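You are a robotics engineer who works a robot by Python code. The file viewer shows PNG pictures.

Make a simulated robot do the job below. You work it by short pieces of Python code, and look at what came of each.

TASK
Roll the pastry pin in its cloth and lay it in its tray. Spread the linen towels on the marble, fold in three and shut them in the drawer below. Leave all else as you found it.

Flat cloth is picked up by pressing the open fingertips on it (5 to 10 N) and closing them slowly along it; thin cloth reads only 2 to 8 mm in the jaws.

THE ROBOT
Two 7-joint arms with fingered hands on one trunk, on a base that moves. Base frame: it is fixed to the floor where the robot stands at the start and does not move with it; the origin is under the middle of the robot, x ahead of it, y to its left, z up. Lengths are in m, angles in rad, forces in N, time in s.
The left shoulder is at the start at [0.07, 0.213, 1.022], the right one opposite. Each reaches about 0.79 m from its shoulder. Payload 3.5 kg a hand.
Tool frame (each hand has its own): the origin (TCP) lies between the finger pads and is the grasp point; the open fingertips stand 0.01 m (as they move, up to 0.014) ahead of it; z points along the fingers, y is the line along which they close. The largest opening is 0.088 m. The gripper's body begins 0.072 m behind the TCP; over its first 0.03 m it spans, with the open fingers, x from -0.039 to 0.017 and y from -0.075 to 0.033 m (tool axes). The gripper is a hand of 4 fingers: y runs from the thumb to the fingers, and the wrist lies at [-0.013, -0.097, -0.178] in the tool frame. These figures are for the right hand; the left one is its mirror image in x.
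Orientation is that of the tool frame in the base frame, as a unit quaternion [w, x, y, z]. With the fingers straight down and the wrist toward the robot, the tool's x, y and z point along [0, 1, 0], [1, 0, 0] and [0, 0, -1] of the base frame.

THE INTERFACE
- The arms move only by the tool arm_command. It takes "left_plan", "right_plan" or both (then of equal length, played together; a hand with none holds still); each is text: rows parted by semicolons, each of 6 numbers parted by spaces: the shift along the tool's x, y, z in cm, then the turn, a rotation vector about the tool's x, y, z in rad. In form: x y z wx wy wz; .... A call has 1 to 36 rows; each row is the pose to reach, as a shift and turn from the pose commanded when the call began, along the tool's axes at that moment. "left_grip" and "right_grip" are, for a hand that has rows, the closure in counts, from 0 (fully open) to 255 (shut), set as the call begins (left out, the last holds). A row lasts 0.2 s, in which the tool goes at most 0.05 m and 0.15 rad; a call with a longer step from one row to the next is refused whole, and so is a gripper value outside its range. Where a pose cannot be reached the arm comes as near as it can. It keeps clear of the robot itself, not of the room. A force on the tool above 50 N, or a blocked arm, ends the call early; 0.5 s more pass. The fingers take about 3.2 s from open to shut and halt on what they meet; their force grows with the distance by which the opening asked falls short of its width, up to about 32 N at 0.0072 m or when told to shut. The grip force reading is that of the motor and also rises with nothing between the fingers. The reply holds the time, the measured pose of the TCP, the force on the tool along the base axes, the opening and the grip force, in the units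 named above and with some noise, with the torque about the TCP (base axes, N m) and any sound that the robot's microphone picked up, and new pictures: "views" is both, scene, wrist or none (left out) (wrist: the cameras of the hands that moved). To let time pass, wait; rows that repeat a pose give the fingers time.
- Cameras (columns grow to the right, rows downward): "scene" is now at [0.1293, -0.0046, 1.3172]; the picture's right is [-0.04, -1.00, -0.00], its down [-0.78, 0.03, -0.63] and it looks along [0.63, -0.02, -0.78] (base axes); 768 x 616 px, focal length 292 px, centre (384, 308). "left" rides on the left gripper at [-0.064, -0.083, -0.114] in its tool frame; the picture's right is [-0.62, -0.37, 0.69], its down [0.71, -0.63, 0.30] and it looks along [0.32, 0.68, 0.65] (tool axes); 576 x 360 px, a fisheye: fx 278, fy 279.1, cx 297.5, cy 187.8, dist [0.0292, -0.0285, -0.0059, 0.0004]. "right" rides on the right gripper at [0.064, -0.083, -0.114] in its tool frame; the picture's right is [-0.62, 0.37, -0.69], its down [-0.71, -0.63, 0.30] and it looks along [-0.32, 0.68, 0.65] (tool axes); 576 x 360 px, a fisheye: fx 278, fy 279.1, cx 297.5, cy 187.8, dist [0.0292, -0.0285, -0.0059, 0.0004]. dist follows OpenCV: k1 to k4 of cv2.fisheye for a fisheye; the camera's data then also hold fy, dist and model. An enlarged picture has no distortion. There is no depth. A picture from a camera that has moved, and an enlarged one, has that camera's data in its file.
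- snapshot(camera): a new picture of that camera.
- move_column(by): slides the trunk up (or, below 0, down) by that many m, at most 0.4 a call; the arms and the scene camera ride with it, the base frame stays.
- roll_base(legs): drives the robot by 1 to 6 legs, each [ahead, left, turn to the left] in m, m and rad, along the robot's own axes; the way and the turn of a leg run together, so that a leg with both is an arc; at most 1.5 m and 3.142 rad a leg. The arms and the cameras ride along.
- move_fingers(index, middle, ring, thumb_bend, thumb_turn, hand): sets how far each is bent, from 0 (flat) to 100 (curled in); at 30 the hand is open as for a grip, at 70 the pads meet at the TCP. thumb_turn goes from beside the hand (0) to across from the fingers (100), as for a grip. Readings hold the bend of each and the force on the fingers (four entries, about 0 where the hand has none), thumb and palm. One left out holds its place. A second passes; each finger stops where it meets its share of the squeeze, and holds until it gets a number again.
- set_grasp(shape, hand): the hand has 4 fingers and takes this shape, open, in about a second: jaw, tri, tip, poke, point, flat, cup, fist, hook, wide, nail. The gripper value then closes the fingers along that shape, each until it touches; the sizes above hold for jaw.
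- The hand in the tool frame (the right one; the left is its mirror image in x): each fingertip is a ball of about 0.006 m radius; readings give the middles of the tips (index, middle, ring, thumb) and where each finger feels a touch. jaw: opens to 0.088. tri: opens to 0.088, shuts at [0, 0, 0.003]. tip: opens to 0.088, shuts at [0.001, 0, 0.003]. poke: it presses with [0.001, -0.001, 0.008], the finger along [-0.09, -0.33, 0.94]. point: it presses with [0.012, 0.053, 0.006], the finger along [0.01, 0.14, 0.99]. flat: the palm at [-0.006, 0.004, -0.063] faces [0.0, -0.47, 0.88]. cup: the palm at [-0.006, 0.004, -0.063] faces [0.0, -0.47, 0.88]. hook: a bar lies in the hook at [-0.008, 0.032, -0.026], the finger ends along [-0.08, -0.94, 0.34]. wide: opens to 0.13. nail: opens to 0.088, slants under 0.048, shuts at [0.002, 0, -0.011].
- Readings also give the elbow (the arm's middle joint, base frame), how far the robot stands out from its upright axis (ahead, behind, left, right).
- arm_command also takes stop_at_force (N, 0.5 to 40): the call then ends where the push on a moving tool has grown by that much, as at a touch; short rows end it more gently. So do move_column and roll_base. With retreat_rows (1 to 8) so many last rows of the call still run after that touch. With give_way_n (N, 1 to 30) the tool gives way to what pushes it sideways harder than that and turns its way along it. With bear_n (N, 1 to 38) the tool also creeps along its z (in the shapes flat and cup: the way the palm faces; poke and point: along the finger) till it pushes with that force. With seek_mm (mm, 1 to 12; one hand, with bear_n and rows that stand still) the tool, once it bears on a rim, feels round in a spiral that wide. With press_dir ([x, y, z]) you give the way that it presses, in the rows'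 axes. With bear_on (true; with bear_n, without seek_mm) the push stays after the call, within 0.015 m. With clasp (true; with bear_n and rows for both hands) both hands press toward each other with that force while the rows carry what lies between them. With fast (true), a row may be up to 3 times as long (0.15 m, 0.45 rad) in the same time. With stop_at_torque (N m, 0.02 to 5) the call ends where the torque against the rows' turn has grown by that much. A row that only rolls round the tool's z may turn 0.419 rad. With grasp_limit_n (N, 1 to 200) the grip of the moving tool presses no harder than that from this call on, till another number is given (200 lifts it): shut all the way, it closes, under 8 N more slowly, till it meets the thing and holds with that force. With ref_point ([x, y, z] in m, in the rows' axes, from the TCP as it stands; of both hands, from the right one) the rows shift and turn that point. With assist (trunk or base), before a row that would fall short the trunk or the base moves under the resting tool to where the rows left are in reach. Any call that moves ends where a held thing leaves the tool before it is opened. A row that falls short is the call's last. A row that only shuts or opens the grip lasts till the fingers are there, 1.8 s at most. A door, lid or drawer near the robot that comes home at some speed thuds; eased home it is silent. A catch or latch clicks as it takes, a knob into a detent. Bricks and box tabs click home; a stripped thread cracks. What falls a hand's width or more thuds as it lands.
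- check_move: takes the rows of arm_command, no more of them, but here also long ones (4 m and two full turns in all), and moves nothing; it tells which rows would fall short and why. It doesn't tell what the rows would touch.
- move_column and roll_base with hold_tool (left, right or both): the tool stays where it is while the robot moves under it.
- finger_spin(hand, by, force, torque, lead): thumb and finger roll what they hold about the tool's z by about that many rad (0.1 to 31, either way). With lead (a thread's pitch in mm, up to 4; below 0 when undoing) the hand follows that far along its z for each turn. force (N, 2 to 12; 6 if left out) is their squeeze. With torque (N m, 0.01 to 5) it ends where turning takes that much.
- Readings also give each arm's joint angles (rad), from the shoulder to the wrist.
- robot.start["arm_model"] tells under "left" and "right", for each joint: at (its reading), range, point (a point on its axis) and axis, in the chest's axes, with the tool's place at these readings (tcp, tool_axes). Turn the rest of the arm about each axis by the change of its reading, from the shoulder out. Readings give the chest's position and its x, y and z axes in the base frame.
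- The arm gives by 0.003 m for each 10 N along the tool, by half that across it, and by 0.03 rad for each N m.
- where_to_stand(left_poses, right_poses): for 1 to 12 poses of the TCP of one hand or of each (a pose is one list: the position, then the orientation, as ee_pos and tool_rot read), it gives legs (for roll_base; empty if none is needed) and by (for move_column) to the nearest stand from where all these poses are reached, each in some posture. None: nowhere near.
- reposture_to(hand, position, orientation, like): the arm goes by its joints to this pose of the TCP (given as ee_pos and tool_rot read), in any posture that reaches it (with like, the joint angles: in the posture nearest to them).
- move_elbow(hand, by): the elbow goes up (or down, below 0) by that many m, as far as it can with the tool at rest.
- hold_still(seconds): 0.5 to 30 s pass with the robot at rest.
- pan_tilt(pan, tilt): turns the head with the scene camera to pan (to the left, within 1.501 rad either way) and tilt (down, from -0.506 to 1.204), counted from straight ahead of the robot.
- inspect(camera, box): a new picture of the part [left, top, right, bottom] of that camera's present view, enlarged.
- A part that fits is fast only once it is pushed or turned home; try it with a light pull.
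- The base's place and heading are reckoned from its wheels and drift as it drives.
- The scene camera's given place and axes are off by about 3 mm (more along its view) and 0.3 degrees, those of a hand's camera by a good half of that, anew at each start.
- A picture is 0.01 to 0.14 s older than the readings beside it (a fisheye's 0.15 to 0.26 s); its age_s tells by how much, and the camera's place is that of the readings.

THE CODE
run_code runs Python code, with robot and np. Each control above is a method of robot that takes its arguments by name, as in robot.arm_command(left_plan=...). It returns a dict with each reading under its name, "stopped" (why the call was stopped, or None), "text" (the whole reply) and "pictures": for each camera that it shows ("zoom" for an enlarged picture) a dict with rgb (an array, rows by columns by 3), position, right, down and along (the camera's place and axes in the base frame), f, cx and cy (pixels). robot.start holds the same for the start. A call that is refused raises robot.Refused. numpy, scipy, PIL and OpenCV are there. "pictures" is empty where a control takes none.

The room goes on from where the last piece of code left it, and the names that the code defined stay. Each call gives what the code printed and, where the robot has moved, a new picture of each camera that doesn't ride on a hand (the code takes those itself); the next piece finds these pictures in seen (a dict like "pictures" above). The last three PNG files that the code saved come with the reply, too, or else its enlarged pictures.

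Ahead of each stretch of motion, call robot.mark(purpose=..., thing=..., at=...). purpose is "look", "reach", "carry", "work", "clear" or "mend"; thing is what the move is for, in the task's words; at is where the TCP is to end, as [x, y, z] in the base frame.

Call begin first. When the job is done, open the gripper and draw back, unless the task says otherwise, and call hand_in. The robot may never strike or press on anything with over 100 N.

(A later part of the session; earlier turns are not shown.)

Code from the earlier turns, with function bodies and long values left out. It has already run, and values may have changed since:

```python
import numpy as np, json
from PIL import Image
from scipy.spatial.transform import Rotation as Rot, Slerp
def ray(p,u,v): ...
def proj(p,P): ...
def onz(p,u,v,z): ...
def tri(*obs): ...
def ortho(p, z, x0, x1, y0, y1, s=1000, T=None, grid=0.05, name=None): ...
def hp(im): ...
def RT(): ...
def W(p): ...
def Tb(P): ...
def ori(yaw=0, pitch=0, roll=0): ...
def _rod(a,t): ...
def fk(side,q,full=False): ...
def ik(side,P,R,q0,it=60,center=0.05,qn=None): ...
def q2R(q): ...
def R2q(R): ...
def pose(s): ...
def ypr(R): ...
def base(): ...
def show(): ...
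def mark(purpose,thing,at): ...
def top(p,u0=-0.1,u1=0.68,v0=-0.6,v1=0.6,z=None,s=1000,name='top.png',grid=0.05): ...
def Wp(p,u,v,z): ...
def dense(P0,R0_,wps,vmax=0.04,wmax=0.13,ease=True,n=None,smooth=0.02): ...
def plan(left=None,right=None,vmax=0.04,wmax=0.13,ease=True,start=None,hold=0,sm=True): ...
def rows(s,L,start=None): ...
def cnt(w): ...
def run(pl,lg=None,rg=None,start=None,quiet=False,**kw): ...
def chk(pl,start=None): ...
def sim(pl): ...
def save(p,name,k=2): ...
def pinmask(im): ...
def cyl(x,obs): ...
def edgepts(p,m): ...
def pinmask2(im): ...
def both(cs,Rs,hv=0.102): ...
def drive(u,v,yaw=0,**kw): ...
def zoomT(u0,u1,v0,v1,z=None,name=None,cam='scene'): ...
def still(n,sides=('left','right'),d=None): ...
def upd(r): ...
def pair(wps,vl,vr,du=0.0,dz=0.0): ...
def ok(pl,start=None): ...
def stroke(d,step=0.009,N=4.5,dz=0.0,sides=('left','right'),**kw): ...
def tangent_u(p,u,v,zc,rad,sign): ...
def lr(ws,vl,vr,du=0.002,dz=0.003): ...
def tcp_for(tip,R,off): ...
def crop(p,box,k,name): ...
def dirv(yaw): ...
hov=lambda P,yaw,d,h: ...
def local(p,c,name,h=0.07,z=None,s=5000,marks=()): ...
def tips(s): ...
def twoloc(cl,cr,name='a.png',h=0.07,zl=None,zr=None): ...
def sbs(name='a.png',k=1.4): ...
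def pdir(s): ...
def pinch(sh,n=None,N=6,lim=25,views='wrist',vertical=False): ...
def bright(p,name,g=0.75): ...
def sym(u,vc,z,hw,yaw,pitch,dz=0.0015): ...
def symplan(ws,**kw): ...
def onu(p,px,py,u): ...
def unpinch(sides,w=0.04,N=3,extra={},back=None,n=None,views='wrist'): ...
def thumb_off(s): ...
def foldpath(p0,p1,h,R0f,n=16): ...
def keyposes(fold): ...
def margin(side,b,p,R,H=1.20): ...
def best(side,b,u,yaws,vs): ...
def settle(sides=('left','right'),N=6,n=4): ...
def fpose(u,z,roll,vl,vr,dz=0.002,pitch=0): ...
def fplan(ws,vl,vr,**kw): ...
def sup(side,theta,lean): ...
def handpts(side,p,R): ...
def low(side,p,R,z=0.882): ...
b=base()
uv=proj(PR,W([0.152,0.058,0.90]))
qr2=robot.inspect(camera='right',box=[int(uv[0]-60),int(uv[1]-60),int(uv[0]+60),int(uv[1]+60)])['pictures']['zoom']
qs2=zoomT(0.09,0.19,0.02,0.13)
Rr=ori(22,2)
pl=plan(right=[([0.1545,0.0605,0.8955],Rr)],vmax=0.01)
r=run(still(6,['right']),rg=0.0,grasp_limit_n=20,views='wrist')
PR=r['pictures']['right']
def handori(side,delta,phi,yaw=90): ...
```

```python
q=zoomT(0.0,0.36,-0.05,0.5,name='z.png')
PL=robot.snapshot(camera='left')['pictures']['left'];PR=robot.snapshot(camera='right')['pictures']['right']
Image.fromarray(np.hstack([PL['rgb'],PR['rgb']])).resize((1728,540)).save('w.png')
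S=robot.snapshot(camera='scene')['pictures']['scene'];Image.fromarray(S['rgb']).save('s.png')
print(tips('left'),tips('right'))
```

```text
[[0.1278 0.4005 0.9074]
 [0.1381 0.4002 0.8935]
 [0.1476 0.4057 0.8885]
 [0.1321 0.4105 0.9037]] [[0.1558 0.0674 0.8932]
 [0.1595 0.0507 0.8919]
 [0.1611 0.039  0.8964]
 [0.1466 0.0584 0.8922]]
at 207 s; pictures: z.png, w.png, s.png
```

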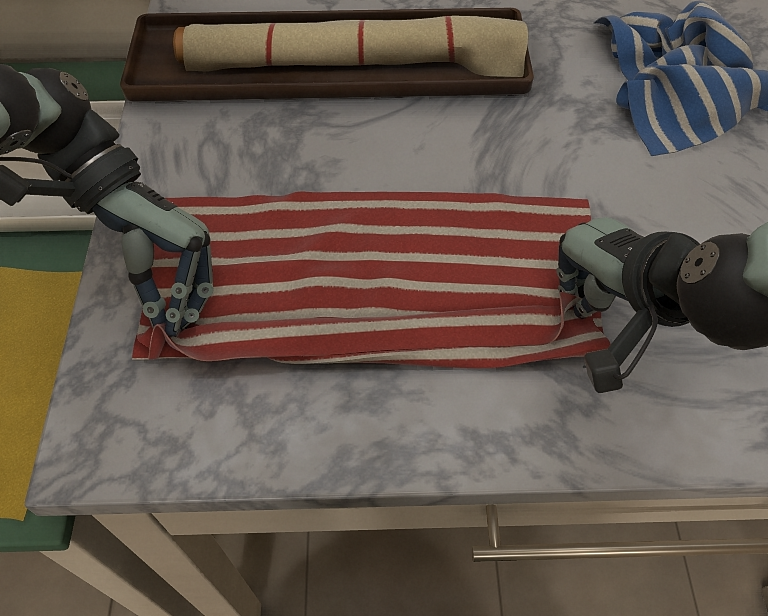

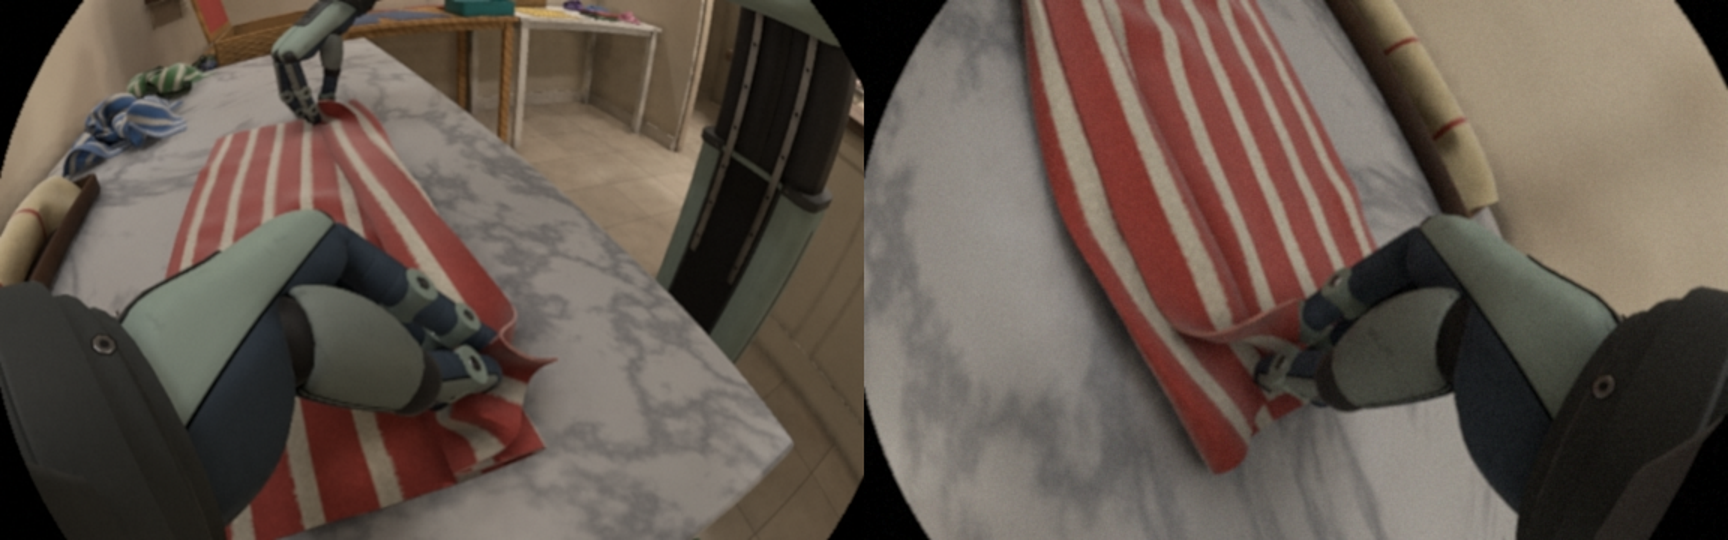

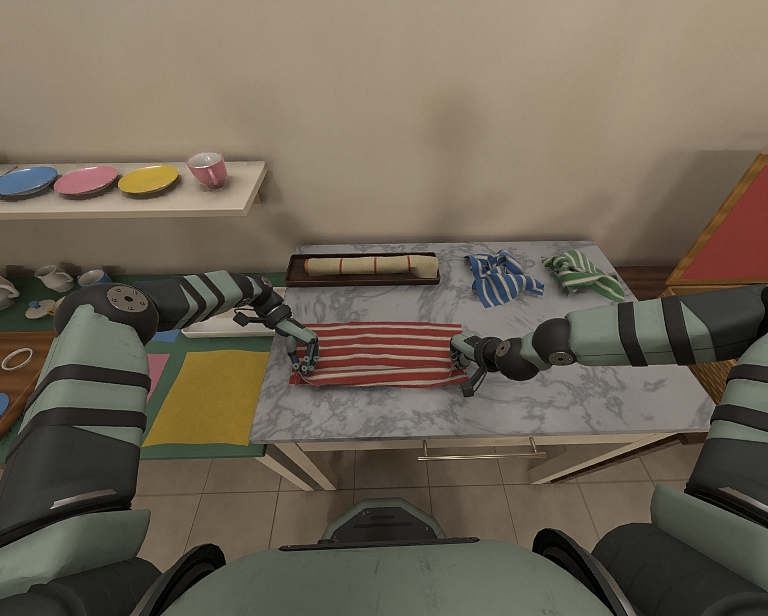

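```python
wl=[([0.112,0.404,0.928],handori('left',42,62)),([0.092,0.405,0.936],handori('left',33,90)),([0.094,0.405,0.940],handori('left',28,110))]
wr=[([0.128,0.060,0.928],ori(22,2)),([0.098,0.059,0.950],ori(22,2)),([0.094,0.058,0.957],ori(22,2))]
pl=plan(left=wl,right=wr,vmax=0.012,wmax=0.10)
for p,R in pl['left']: print(p,low('left',p,R),R[:,0].round(2))
sim(pl);print(ok(pl))
```

```text
[0.1321 0.4034 0.9072] ('ring', 0.002, array([0.26, 0.51, 1.03])) [ 0.67  0.04 -0.74]
[0.1298 0.4035 0.9095] ('ring', 0.005, array([0.24, 0.52, 1.03])) [ 0.67  0.11 -0.73]
[0.1275 0.4036 0.9119] ('ring', 0.007, array([0.23, 0.53, 1.04])) [ 0.67  0.17 -0.72]
[0.1252 0.4036 0.9143] ('ring', 0.01, array([0.21, 0.53, 1.04])) [ 0.66  0.24 -0.71]
[0.123  0.4037 0.9166] ('ring', 0.012, array([0.2 , 0.54, 1.05])) [ 0.64  0.31 -0.7 ]
[0.1207 0.4038 0.919 ] ('ring', 0.015, array([0.18, 0.55, 1.05])) [ 0.62  0.37 -0.69]
[0.1184 0.4038 0.9213] ('ring', 0.017, array([0.16, 0.55, 1.05])) [ 0.59  0.43 -0.68]
[0.1162 0.4039 0.9237] ('ring', 0.02, array([0.15, 0.55, 1.06])) [ 0.55  0.49 -0.67]
[0.1139 0.4039 0.926 ] ('ring', 0.023, array([0.13, 0.55, 1.06])) [ 0.51  0.55 -0.66]
[0.1112 0.404  0.9281] ('ring', 0.025, array([0.11, 0.56, 1.06])) [ 0.46  0.59 -0.66]
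[0.1077 0.4042 0.9297] ('ring', 0.025, array([0.11, 0.56, 1.06])) [ 0.37  0.6  -0.71]
[0.104  0.4044 0.9312] ('ring', 0.025, array([0.11, 0.56, 1.06])) [ 0.29  0.59 -0.75]
[0.1003 0.4046 0.9327] ('ring', 0.026, array([0.1 , 0.57, 1.05])) [ 0.2   0.58 -0.79]
[0.0966 0.4048 0.9342] ('ring', 0.026, array([0.1 , 0.57, 1.05])) [ 0.11  0.57 -0.81]
[0.0933 0.4049 0.9356] ('ring', 0.027, array([0.09, 0.57, 1.05])) [ 0.02  0.55 -0.83]
[0.0924 0.405  0.9368] ('ring', 0.028, array([0.09, 0.58, 1.04])) [-0.07  0.53 -0.85]
[0.0929 0.405  0.9379] ('ring', 0.028, array([0.09, 0.58, 1.04])) [-0.16  0.5  -0.85]
[0.0935 0.405  0.9389] ('pipR', 0.027, array([0.09, 0.58, 1.04])) [-0.25  0.47 -0.84]
[0.0938 0.405  0.9397] ('pipR', 0.026, array([0.09, 0.58, 1.04])) [-0.32  0.45 -0.83]
[0.094 0.405 0.94 ] ('pipR', 0.025, array([0.09, 0.58, 1.04])) [-0.34  0.44 -0.83]
left maxerr 0.0 minmargin 0.57 q end [ 1.72  1.24  0.83  1.93  0.2  -0.56 -0.34] elbow [-0.1048  0.725   1.199 ]
right maxerr 0.0021 minmargin 0.0 q end [ 2.12  1.07  0.87  2.51  0.8   0.57 -0.73] elbow [-0.0737 -0.2211  1.2699]
20 rows: every row is in reach
True
at 207 s; pictures: scene
```

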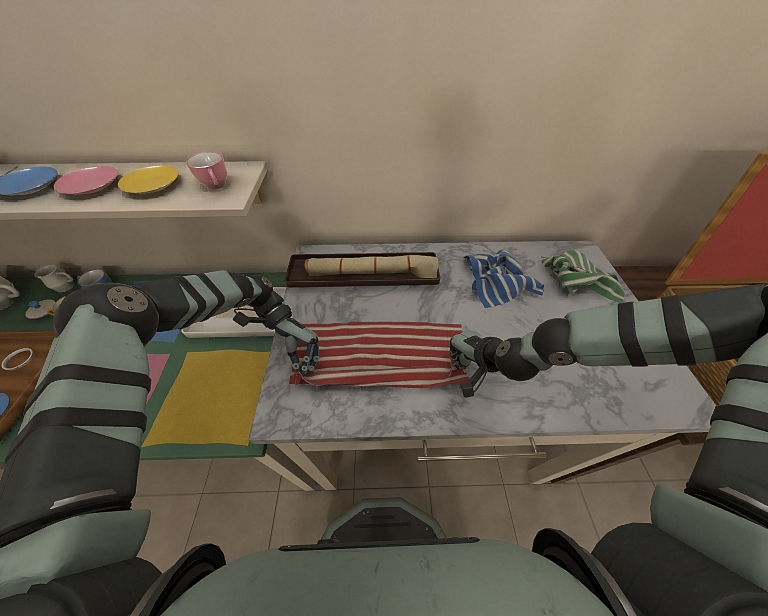

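```python
wr=[([0.128,0.060,0.928],ori(23,-4)),([0.098,0.059,0.950],ori(25,-11)),([0.094,0.058,0.955],ori(25,-14))]
pl=plan(left=wl,right=wr,vmax=0.014,wmax=0.12)
sim(pl)
if ok(pl):
    mark('mend','red linen towel',[0.094,0.405,0.94])
    r=run(pl,views='wrist')
def look3(u0=0.0,u1=0.36,v0=-0.05,v1=0.5):
    global PL,PR
    zoomT(u0,u1,v0,v1,name='z.png')
    PL=robot.snapshot(camera='left')['pictures']['left'];PR=robot.snapshot(camera='right')['pictures']['right']
    Image.fromarray(np.hstack([PL['rgb'],PR['rgb']])).resize((1728,540)).save('w.png')
look3()
```

```text
left maxerr 0.0 minmargin 0.57 q end [ 1.72  1.24  0.83  1.93  0.2  -0.56 -0.34] elbow [-0.1048  0.725   1.1989]
right maxerr 0.0 minmargin 0.16 q end [ 2.18  0.85  0.87  2.34  0.91  0.19 -0.64] elbow [-0.0375 -0.1804  1.3074]
17 rows: every row is in reach
t 211.3 stopped None base [-0.2911  0.2392  0.    ] chest z 1.2013
  left [0.0939 0.4059 0.9399] [ 37.7 -61.4 -56. ] F [-0.7  0.  -0.4] open 0.0 gf 19.9 ff [0.0, 0.1, 0.1, 0.0, 0.0, 0.0] q [ 1.75  1.24  0.8   1.93  0.19 -0.56 -0.34]
  right [0.0944 0.0583 0.954 ] [ 24.9 -13.6   0.1] F [-0.3 -0.2  0.1] open 0.0 gf 19.9 ff [0.1, 0.0, 0.0, 0.0, 0.0, 0.0] q [ 2.37  0.7   0.58  2.35  0.66  0.19 -0.6 ]
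at 212 s; pictures: scene, z.png, w.png
```

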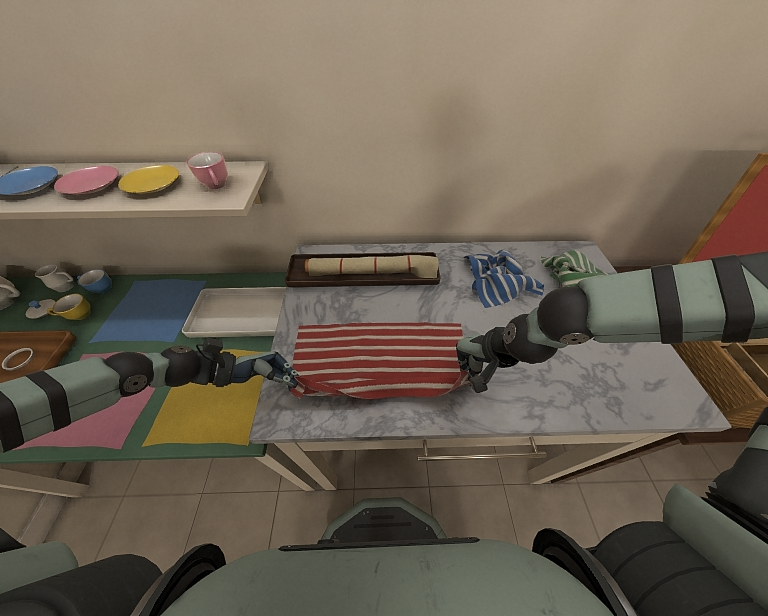

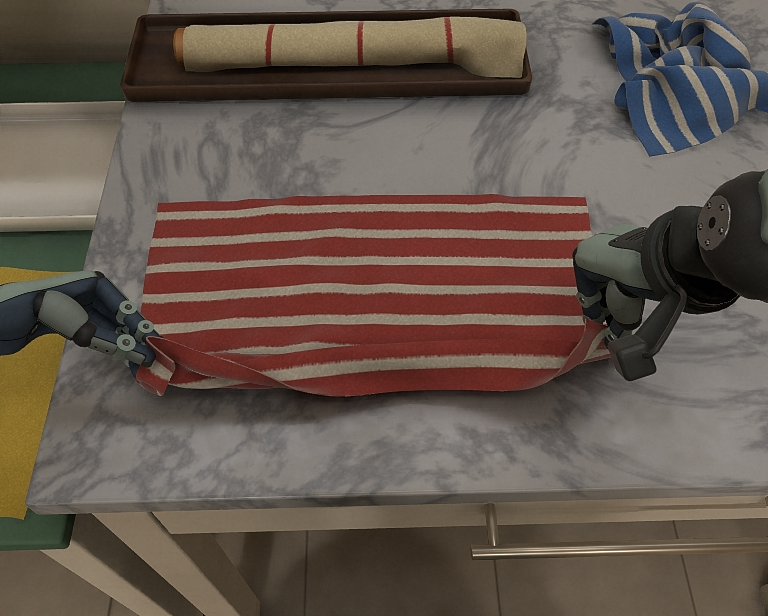

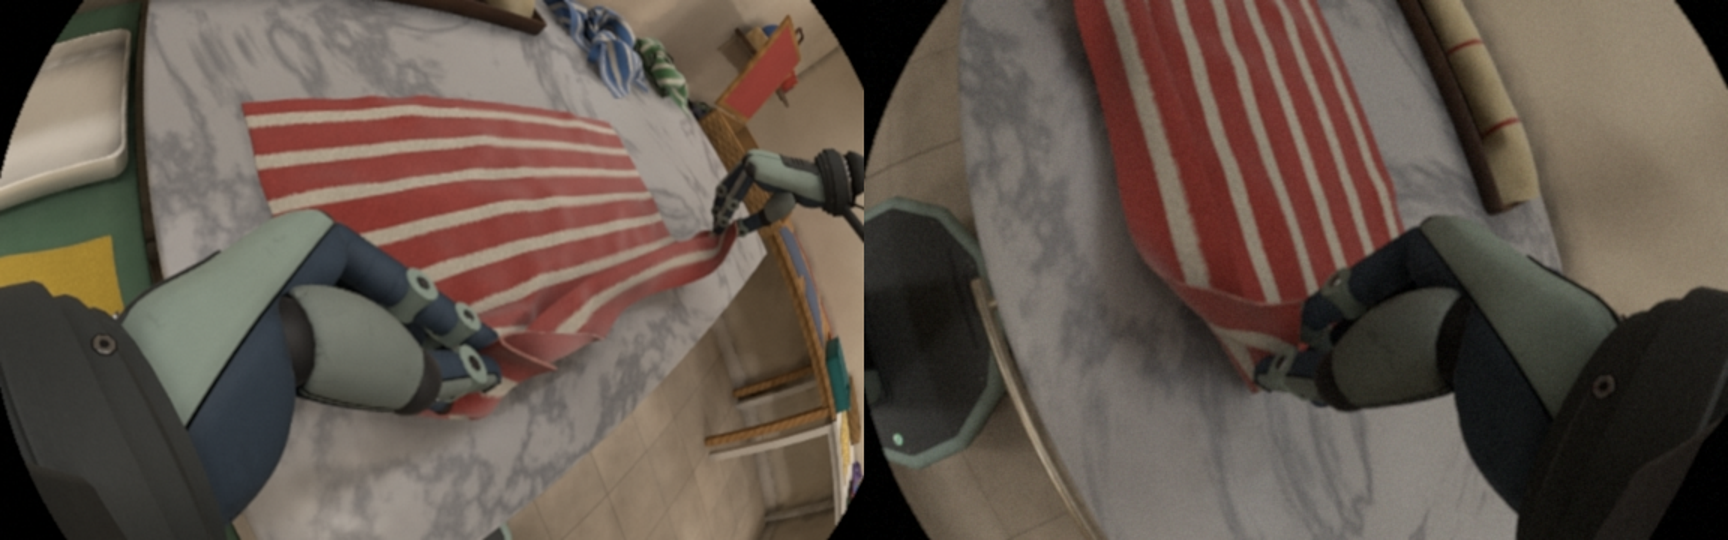

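```python
a=robot.inspect(camera='scene',box=[265,345,345,415])['pictures']['zoom']
b=robot.inspect(camera='scene',box=[425,335,505,405])['pictures']['zoom']
c=robot.inspect(camera='left',box=[270,150,490,300])['pictures']['zoom']
Image.fromarray(np.hstack([a['rgb'],b['rgb']])).save('a.png');Image.fromarray(c['rgb']).save('b.png')
d=robot.inspect(camera='right',box=[150,130,370,290])['pictures']['zoom'];Image.fromarray(d['rgb']).save('c.png')
```

```text
at 214 s; pictures: a.png, b.png, c.png
```

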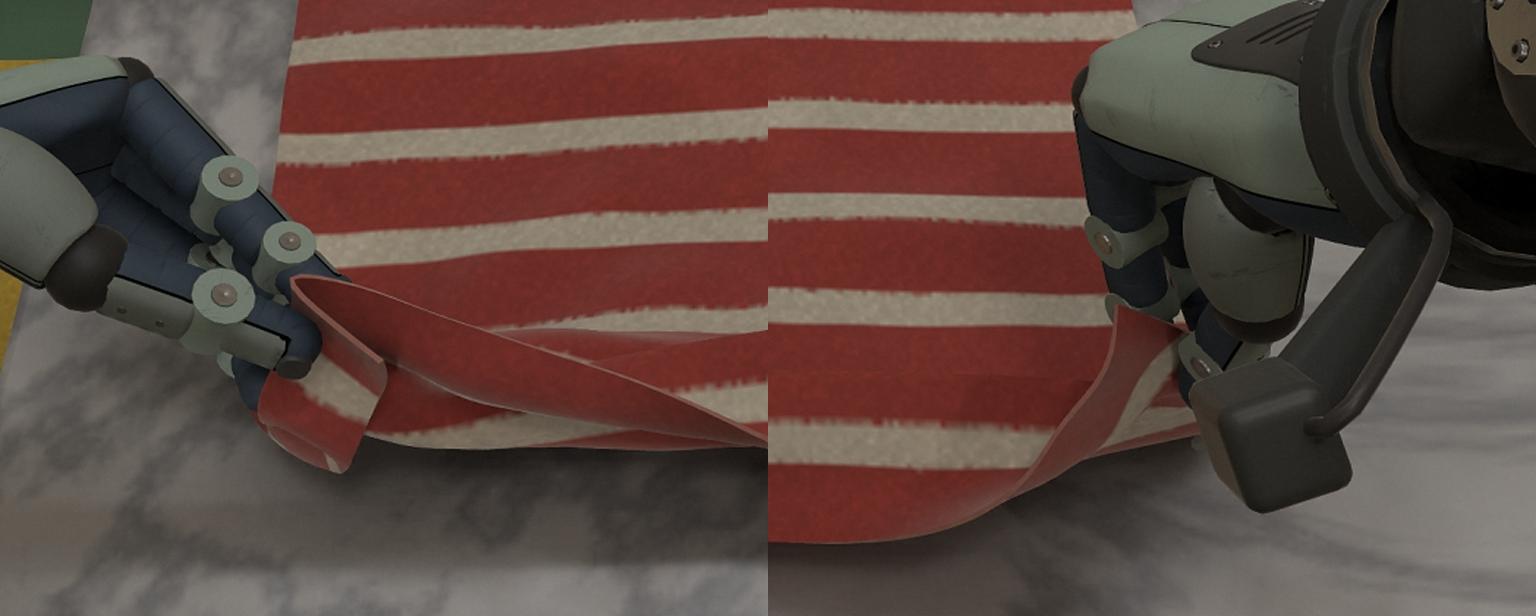

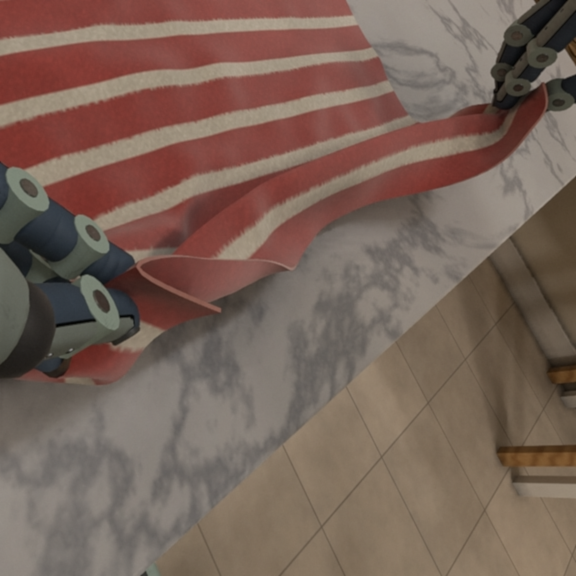

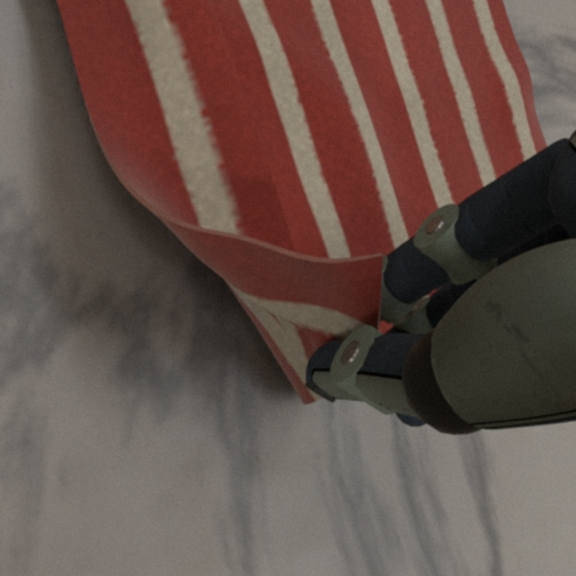

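```python
pl=plan(left=[([0.098,0.411,0.975],handori('left',28,112))],right=[([0.098,0.036,0.979],ori(18,-14,35))],vmax=0.012,wmax=0.10)
sim(pl)
if ok(pl):
    mark('mend','red linen towel',[0.098,0.411,0.975])
    r=run(pl,views='wrist')
look3()
```

```text
left maxerr 0.0 minmargin 0.55 q end [ 1.84  1.29  0.85  1.96  0.31 -0.59 -0.27] elbow [-0.119  0.731  1.209]
right maxerr 0.0 minmargin 0.18 q end [ 2.12  1.29  0.85  2.09  0.67 -0.35 -0.87] elbow [-0.1249 -0.2499  1.2403]
8 rows: every row is in reach
t 215.8 stopped None base [-0.2911  0.2392  0.    ] chest z 1.2013
  left [0.0983 0.4107 0.9747] [ 40.6 -63.5 -54.8] F [-0.6 -0.8 -0.5] open 0.0 gf 20.0 ff [0.0, 0.1, 0.0, 0.0, 0.1, 0.0] q [ 1.86  1.3   0.82  1.97  0.3  -0.58 -0.27]
  right [0.0979 0.0357 0.9788] [ 17.4 -14.4  34.9] F [-0.2  0.6  0. ] open 0.0 gf 20.2 ff [0.0, 0.1, 0.0, 0.0, 0.0, 0.1] q [ 2.4   1.18  0.46  2.11  0.48 -0.36 -0.81]
at 216 s; pictures: scene, z.png, w.png
```

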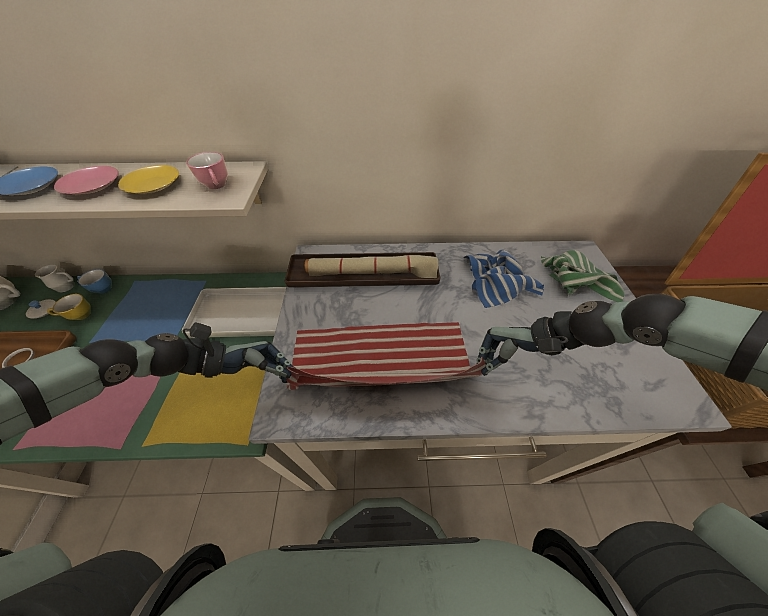

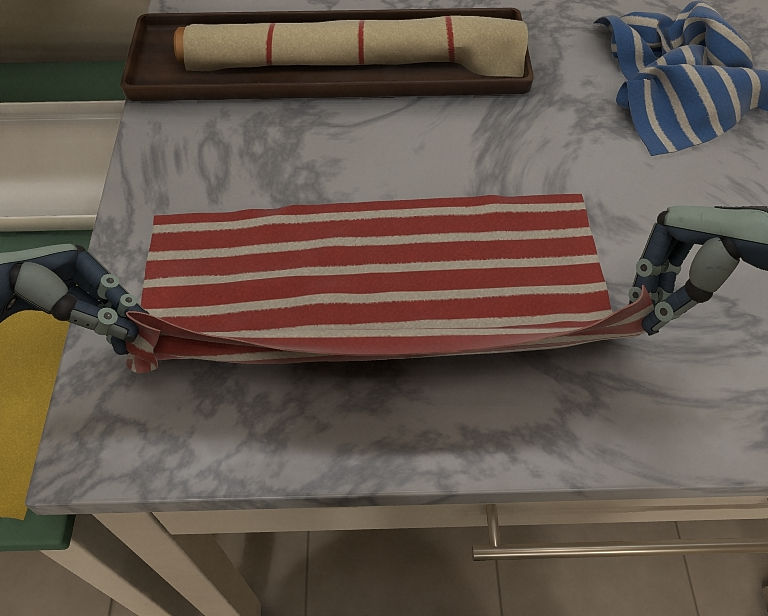

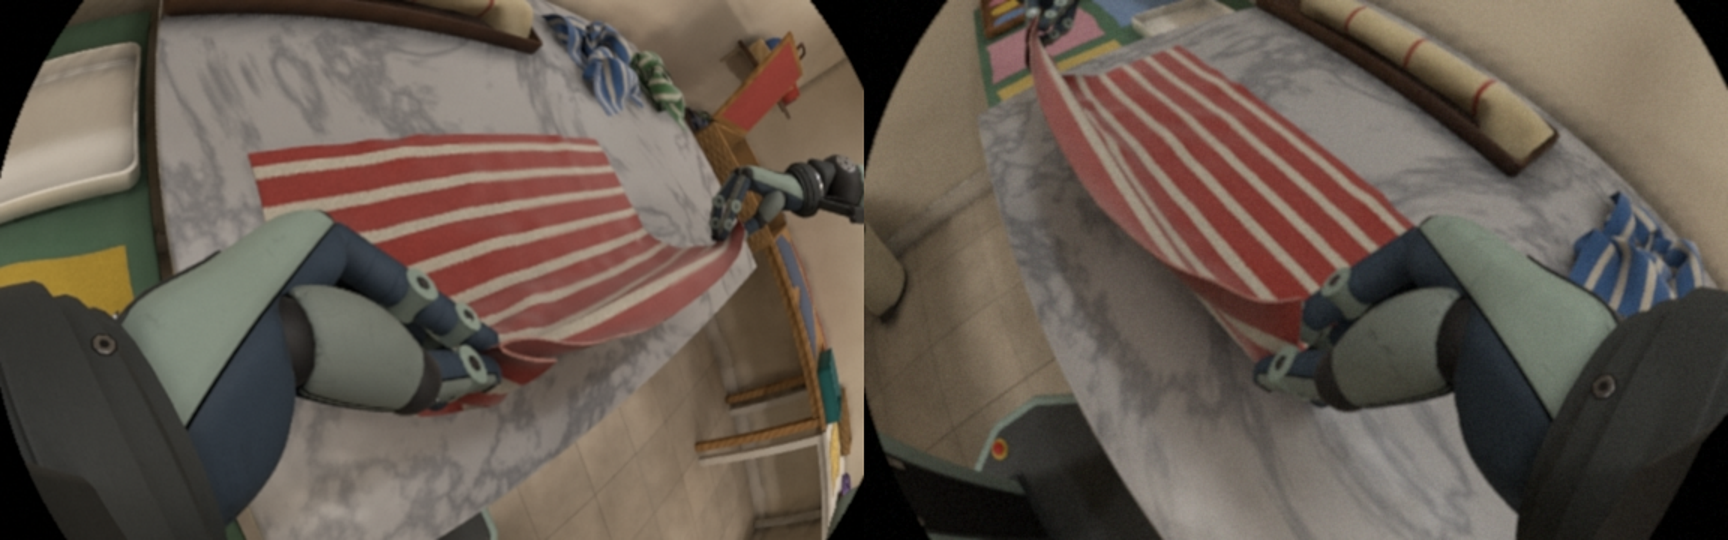

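```python
q=zoomT(0.0,0.36,-0.05,0.5)
im=top(q,0.02,0.33,-0.03,0.49,z=0.881,s=2400,name='a.png',grid=0.02)
Ry=lambda a:Rot.from_euler('y',a,degrees=True).as_matrix()
for ph in(112,125,135,145):
    R=handori('left',28,ph);print(ph,low('left',[0.112,0.411,0.924],R),(-R[:,0]).round(2),R[:,1].round(2),R[:,2].round(2),margin('left',(-0.291,0.239,0),[0.112,0.411,0.924],R)[0])
for a in (0,15,30,45):
    R=Ry(a)@ori(18,-14,35);print(a,low('right',[0.14,0.036,0.928],R),R[:,0].round(2),R[:,1].round(2),R[:,2].round(2),margin('right',(-0.291,0.239,0),[0.14,0.036,0.928],R)[0])
```

```text
112 ('pipR', 0.009, array([0.11, 0.59, 1.02])) [ 0.37 -0.44  0.82] [ 0.81 -0.27 -0.52] [-0.44 -0.86 -0.25] 0.6886239847049331
125 ('knR', 0.003, array([0.11, 0.59, 1.02])) [ 0.57 -0.38  0.72] [ 0.72 -0.19 -0.67] [-0.39 -0.9  -0.17] 0.6716758690821807
135 ('knR', -0.001, array([0.11, 0.59, 1.02])) [ 0.71 -0.33  0.62] [ 0.62 -0.13 -0.77] [-0.34 -0.93 -0.11] 0.6591976749227106
145 ('knR', -0.003, array([0.11, 0.59, 1.02])) [ 0.82 -0.27  0.51] [ 0.5  -0.08 -0.86] [-0.27 -0.96 -0.07] 0.6475462209650058
0 ('ring', 0.026, array([ 0.13, -0.09,  1.09])) [-0.25  0.78  0.57] [ 0.88  0.43 -0.2 ] [-0.4   0.45 -0.79] 0.6110762837745816
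15 ('ring', 0.023, array([ 0.17, -0.09,  1.09])) [-0.1   0.78  0.62] [ 0.8   0.43 -0.42] [-0.59  0.45 -0.66] 0.781160403195613
30 ('ring', 0.022, array([ 0.21, -0.09,  1.07])) [0.07 0.78 0.62] [ 0.66  0.43 -0.61] [-0.75  0.45 -0.49] 0.9406691348947596
45 ('pipR', 0.013, array([ 0.24, -0.09,  1.05])) [0.23 0.78 0.58] [ 0.48  0.43 -0.76] [-0.85  0.45 -0.28] 0.7972125129450542
at 216 s; pictures: a.png
```

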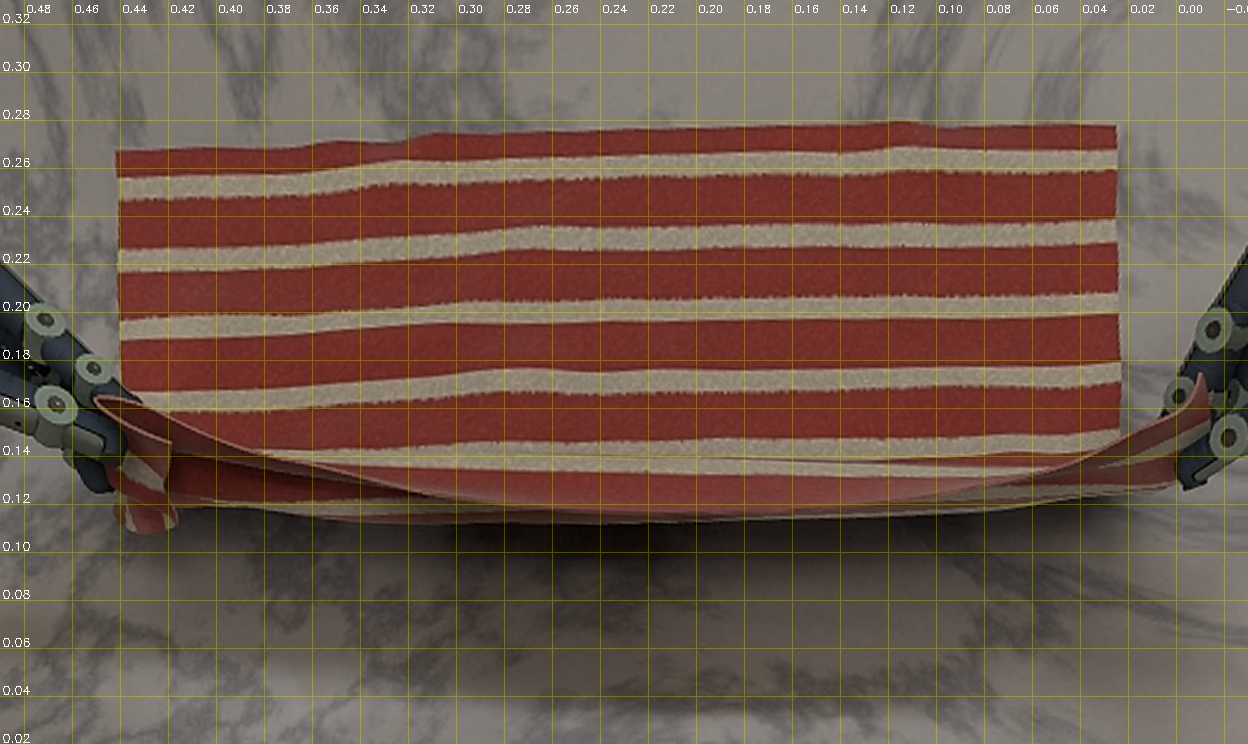

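```python
Rz=lambda a:Rot.from_euler('z',a,degrees=True).as_matrix()
res=[]
for de in (28,34,40,46):
  for ph in (100,115,130,145):
    for yw in (-30,-15,0,15):
        R=Rz(yw)@handori('left',de,ph);c=low('left',[0.115,0.411,0.92],R);h=-R[:,0]
        zmin=0.92-c[1]+0.006
        res.append((de,ph,yw,round(zmin,3),c[0],round(np.degrees(np.arctan2(h[0],h[2]))),round(h[1],2),R[:,1].round(2)))
for x in res:
    if x[3]<=0.923 and x[5]>=20: print(x)
```

```text
(28, 115, -15, 0.923, 'pipR', 20, np.float64(-0.52), array([ 0.7 , -0.45, -0.55]))
(28, 115, 0, 0.923, 'pipR', 28, np.float64(-0.43), array([ 0.8 , -0.25, -0.55]))
(28, 115, 15, 0.923, 'pipR', 33, np.float64(-0.3), array([ 0.83, -0.03, -0.55]))
(34, 100, 15, 0.915, 'ring', 21, np.float64(-0.49), array([ 0.92, -0.08, -0.39]))
(34, 115, -15, 0.919, 'pipR', 20, np.float64(-0.6), array([ 0.72, -0.39, -0.58]))
(34, 115, 0, 0.919, 'pipR', 29, np.float64(-0.51), array([ 0.8 , -0.19, -0.58]))
(34, 115, 15, 0.919, 'pipR', 36, np.float64(-0.38), array([ 0.82,  0.02, -0.58]))
(34, 130, -30, 0.923, 'pipR', 28, np.float64(-0.69), array([ 0.54, -0.41, -0.74]))
(34, 130, -15, 0.923, 'pipR', 39, np.float64(-0.58), array([ 0.63, -0.25, -0.74]))
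(34, 130, 0, 0.923, 'pipR', 45, np.float64(-0.43), array([ 0.67, -0.08, -0.74]))
(34, 130, 15, 0.923, 'pipR', 49, np.float64(-0.25), array([ 0.67,  0.1 , -0.74]))
(40, 100, 15, 0.914, 'ring', 24, np.float64(-0.57), array([ 0.9 , -0.04, -0.42]))
(40, 115, -15, 0.915, 'pipR', 20, np.float64(-0.67), array([ 0.74, -0.33, -0.59]))
(40, 115, 0, 0.915, 'pipR', 31, np.float64(-0.58), array([ 0.8 , -0.13, -0.59]))
(40, 115, 15, 0.915, 'pipR', 39, np.float64(-0.45), array([ 0.8 ,  0.08, -0.59]))
(40, 130, -30, 0.919, 'pipR', 28, np.float64(-0.75), array([ 0.58, -0.34, -0.74]))
(40, 130, -15, 0.919, 'pipR', 40, np.float64(-0.64), array([ 0.65, -0.18, -0.74]))
(40, 130, 0, 0.919, 'pipR', 48, np.float64(-0.49), array([ 0.67, -0.  , -0.74]))
(40, 130, 15, 0.919, 'pipR', 52, np.float64(-0.31), array([ 0.65,  0.17, -0.74]))
(40, 145, -30, 0.92, 'pipR', 50, np.float64(-0.73), array([ 0.48, -0.17, -0.86]))
(40, 145, -15, 0.92, 'pipR', 58, np.float64(-0.57), array([ 0.51, -0.04, -0.86]))
(40, 145, 0, 0.92, 'pipR', 62, np.float64(-0.37), array([ 0.5 ,  0.1 , -0.86]))
(40, 145, 15, 0.92, 'pipR', 64, np.float64(-0.14), array([ 0.46,  0.22, -0.86]))
(46, 100, 15, 0.912, 'ring', 27, np.float64(-0.64), array([ 0.89,  0.01, -0.45]))
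(46, 115, -15, 0.912, 'ring', 21, np.float64(-0.74), array([ 0.75, -0.27, -0.6 ]))
(46, 115, 0, 0.912, 'ring', 34, np.float64(-0.65), array([ 0.8 , -0.07, -0.6 ]))
(46, 115, 15, 0.912, 'ring', 43, np.float64(-0.52), array([ 0.79,  0.14, -0.6 ]))
(46, 130, -30, 0.914, 'pipR', 28, np.float64(-0.8), array([ 0.62, -0.27, -0.74]))
(46, 130, -15, 0.914, 'pipR', 42, np.float64(-0.7), array([ 0.67, -0.1 , -0.74]))
(46, 130, 0, 0.914, 'pipR', 50, np.float64(-0.55), array([ 0.67,  0.07, -0.74]))
(46, 130, 15, 0.914, 'pipR', 55, np.float64(-0.37), array([ 0.63,  0.25, -0.74]))
(46, 145, -30, 0.915, 'pipR', 52, np.float64(-0.77), array([ 0.53, -0.09, -0.84]))
(46, 145, -15, 0.915, 'pipR', 60, np.float64(-0.61), array([ 0.53,  0.05, -0.84]))
(46, 145, 0, 0.915, 'pipR', 64, np.float64(-0.41), array([ 0.5 ,  0.19, -0.84]))
(46, 145, 15, 0.915, 'pipR', 66, np.float64(-0.19), array([ 0.44,  0.31, -0.84]))
at 216 s; pictures: none, as the robot has not moved
```

```python
Rr0=ori(18,-14,35)
wl=[([0.070,0.411,0.935],handori('left',32,112)),([0.096,0.411,0.932],Rz(4)@handori('left',37,122)),([0.122,0.411,0.921],Rz(8)@handori('left',42,130))]
wr=[([0.074,0.035,0.946],Ry(6)@Rr0),([0.115,0.034,0.945],Ry(18)@Rr0),([0.152,0.033,0.919],Ry(32)@Rr0)]
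pl=plan(left=wl,right=wr,vmax=0.013,wmax=0.10)
print(min(low('left',p,R)[1] for p,R in pl['left']),min(low('right',p,R)[1] for p,R in pl['right']))
sim(pl)
if ok(pl):
    mark('work','red linen towel',[0.122,0.411,0.921])
    r=run(pl,views='wrist')
look3()
```

```text
0.01 0.013
left maxerr 0.0 minmargin 0.49 q end [ 1.81  1.19  0.86  1.99  0.43 -0.26  0.1 ] elbow [-0.0925  0.7189  1.2125]
right maxerr 0.0 minmargin 0.41 q end [ 1.81  0.73  0.74  1.36  0.57 -0.97 -0.67] elbow [ 0.0089 -0.1548  1.2357]
12 rows: every row is in reach
t 218.6 stopped None base [-0.2911  0.2392  0.    ] chest z 1.2016
  left [0.1222 0.4105 0.921 ] [ 59.4 -64.1 -34.6] F [-0.7 -1.1 -0.4] open 0.0 gf 20.3 ff [0.1, 0.1, 0.0, 0.0, 0.1, 0.0] q [ 1.81  1.2   0.86  2.    0.44 -0.26  0.1 ]
  right [0.1523 0.0341 0.9192] [ -6.  -53.8  38.7] F [-0.5  1.3  0. ] open 0.0 gf 19.9 ff [0.0, 0.0, 0.0, 0.0, 0.1, 0.0] q [ 1.87  0.7   0.59  1.4   0.36 -0.98 -0.55]
at 219 s; pictures: scene, z.png, w.png
```

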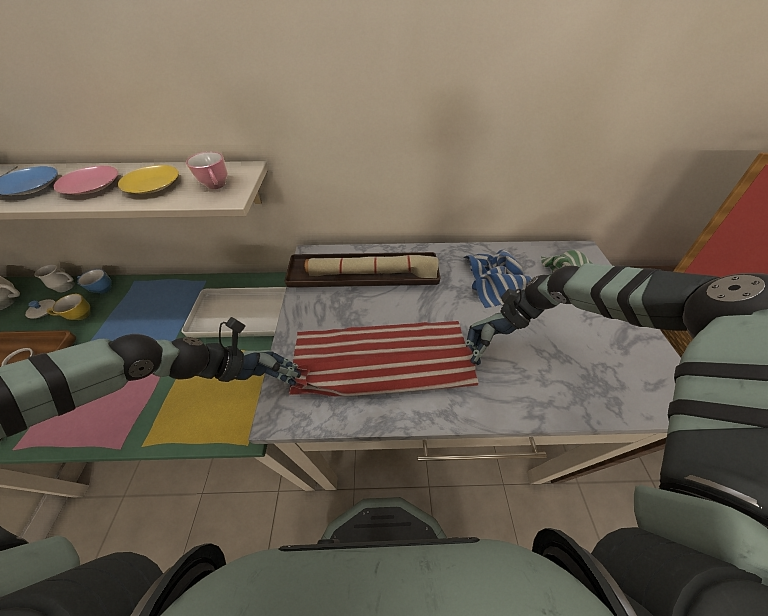

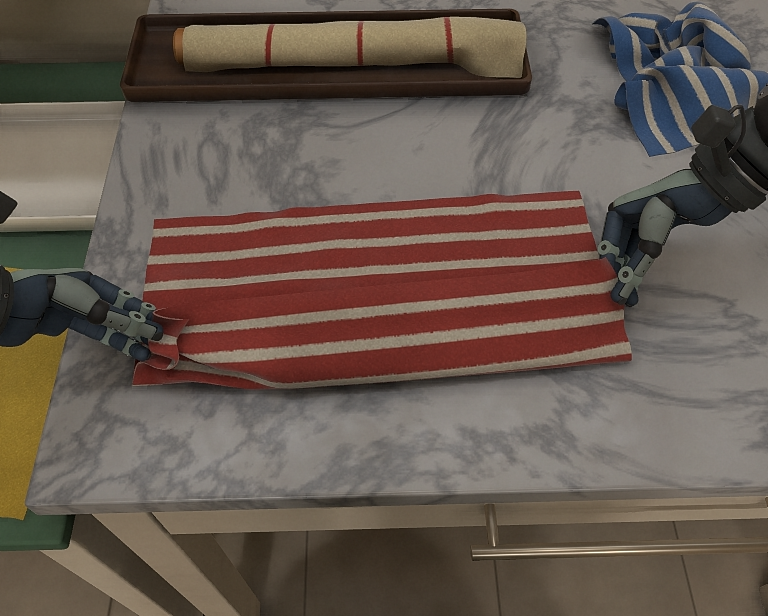

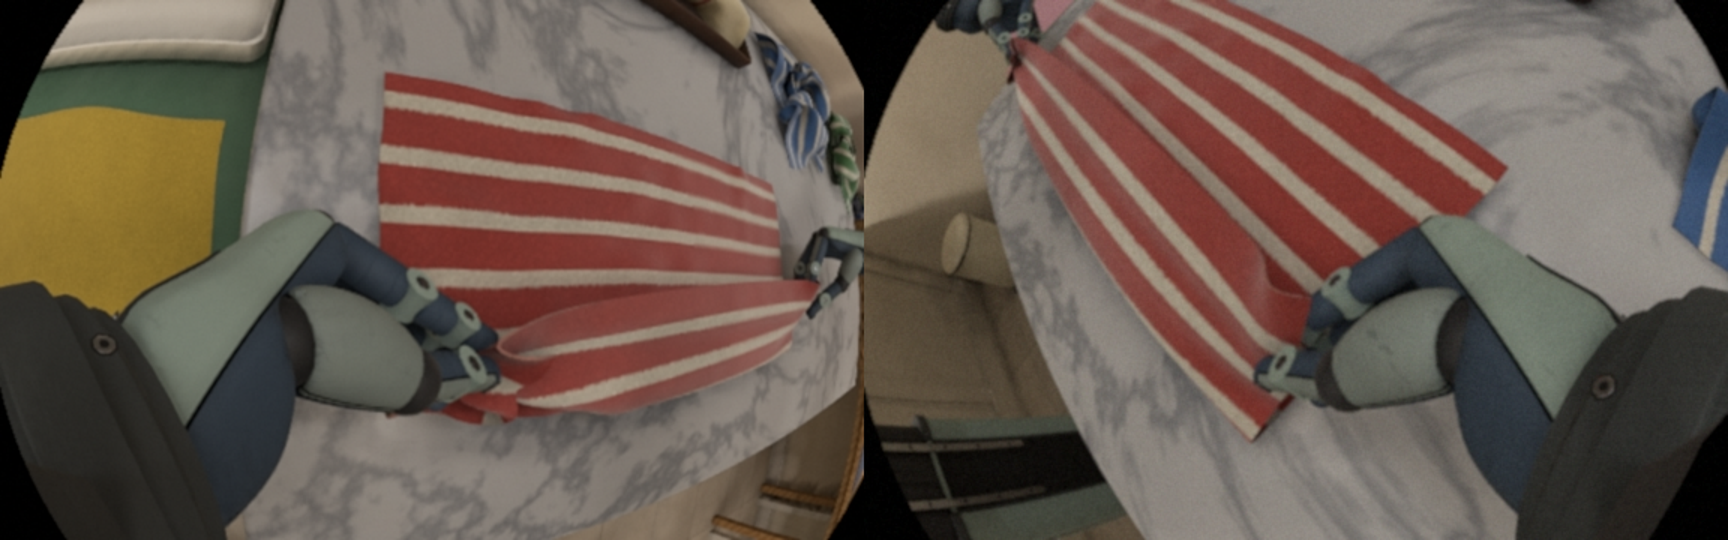

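```python
pL,RL=pose('left');pR,RR=pose('right')
mark('clear','red linen towel',pL+[0.015,0.05,0.01])
L=[(pL+[0.001*i,-0.0005*i,0],RL) for i in range(1,5)]+[(pL+np.array(d),RL) for d in([0.007,0.004,0.001],[0.010,0.014,0.002],[0.013,0.028,0.004],[0.016,0.044,0.008],[0.018,0.056,0.014],[0.019,0.060,0.018])]
R_=[(pR+[0.0005*i,0.0005*i,0],RR) for i in range(1,5)]+[(pR+np.array(d),RR) for d in([0.004,-0.004,0.001],[0.006,-0.013,0.002],[0.009,-0.026,0.004],[0.012,-0.040,0.008],[0.015,-0.050,0.014],[0.016,-0.054,0.018])]
pl={'left':L,'right':R_}
if ok(pl): r=run(pl,lg=0.028,rg=0.028,views='wrist')
look3()
```

```text
10 rows: every row is in reach
t 221.5 stopped None base [-0.2911  0.2392  0.    ] chest z 1.2015
  left [0.1409 0.4719 0.9396] [ 59.3 -64.1 -34.8] F [-0.7 -0.2 -0.4] open 0.0286 gf 0.1 ff [0.1, 0.0, 0.0, 0.0, 0.1, 0.0] q [ 1.91  1.27  0.83  1.85  0.55 -0.46 -0.01]
  right [ 0.1686 -0.0209  0.9371] [ -6.  -53.8  38.7] F [-0.1 -0.  -0.1] open 0.0292 gf 0.0 ff [0.0, 0.0, 0.0, 0.1, 0.0, 0.0] q [ 1.9   0.7   0.49  1.24  0.36 -1.17 -0.62]
at 221 s; pictures: scene, z.png, w.png
```

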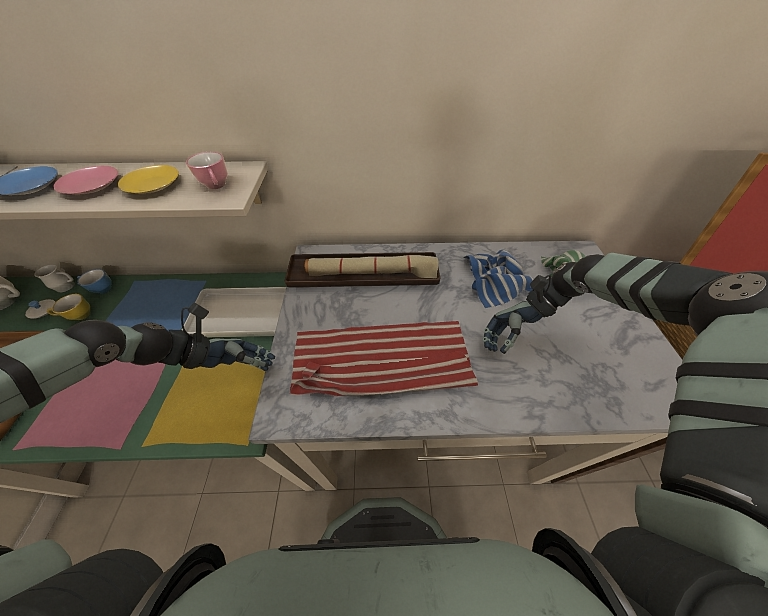

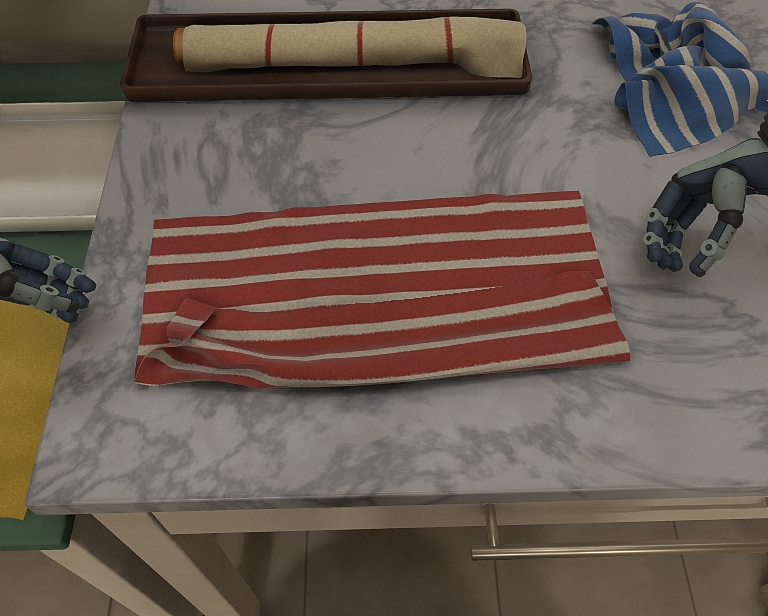

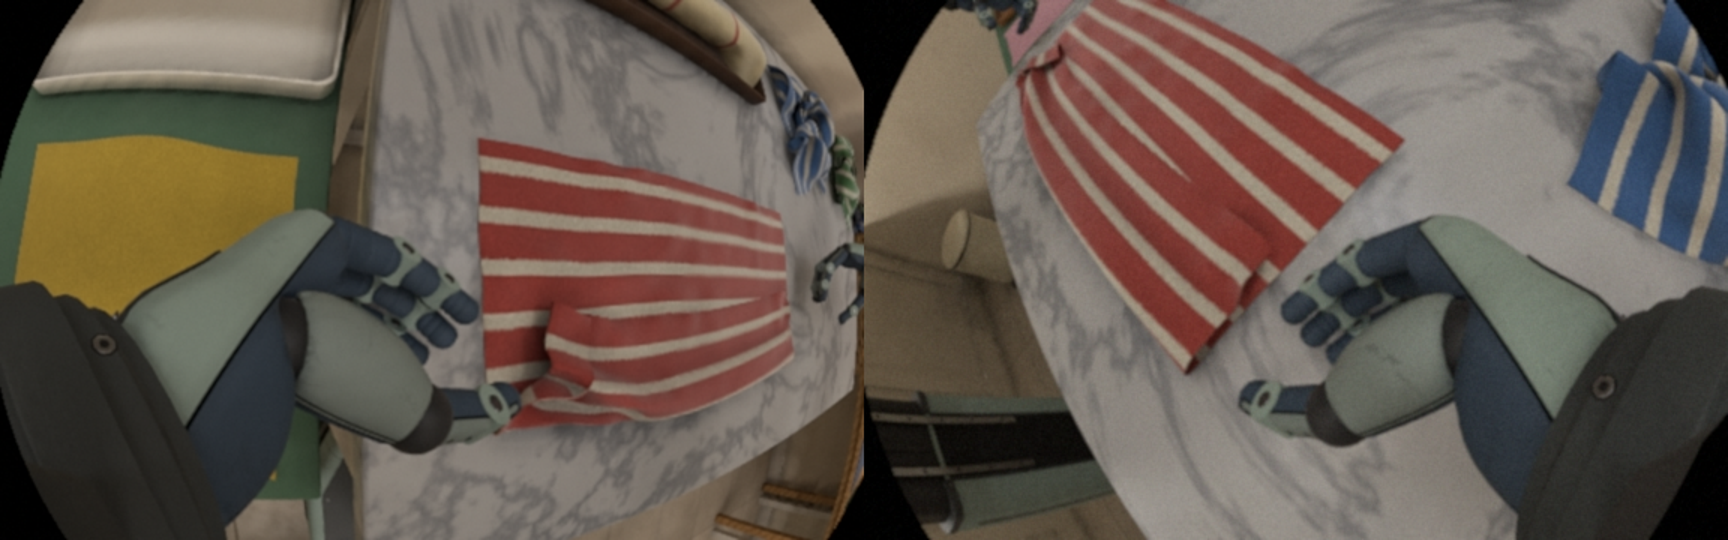

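```python
q=zoomT(0.0,0.36,-0.05,0.5)
im=top(q,0.04,0.31,-0.01,0.47,z=0.884,s=2800,name='a.png',grid=0.02)
q2=zoomT(0.06,0.2,0.33,0.46,name='b.png')
c=robot.inspect(camera='left',box=[300,170,440,300])['pictures']['zoom'];Image.fromarray(c['rgb']).save('c.png')
```

```text
at 221 s; pictures: a.png, b.png, c.png
```

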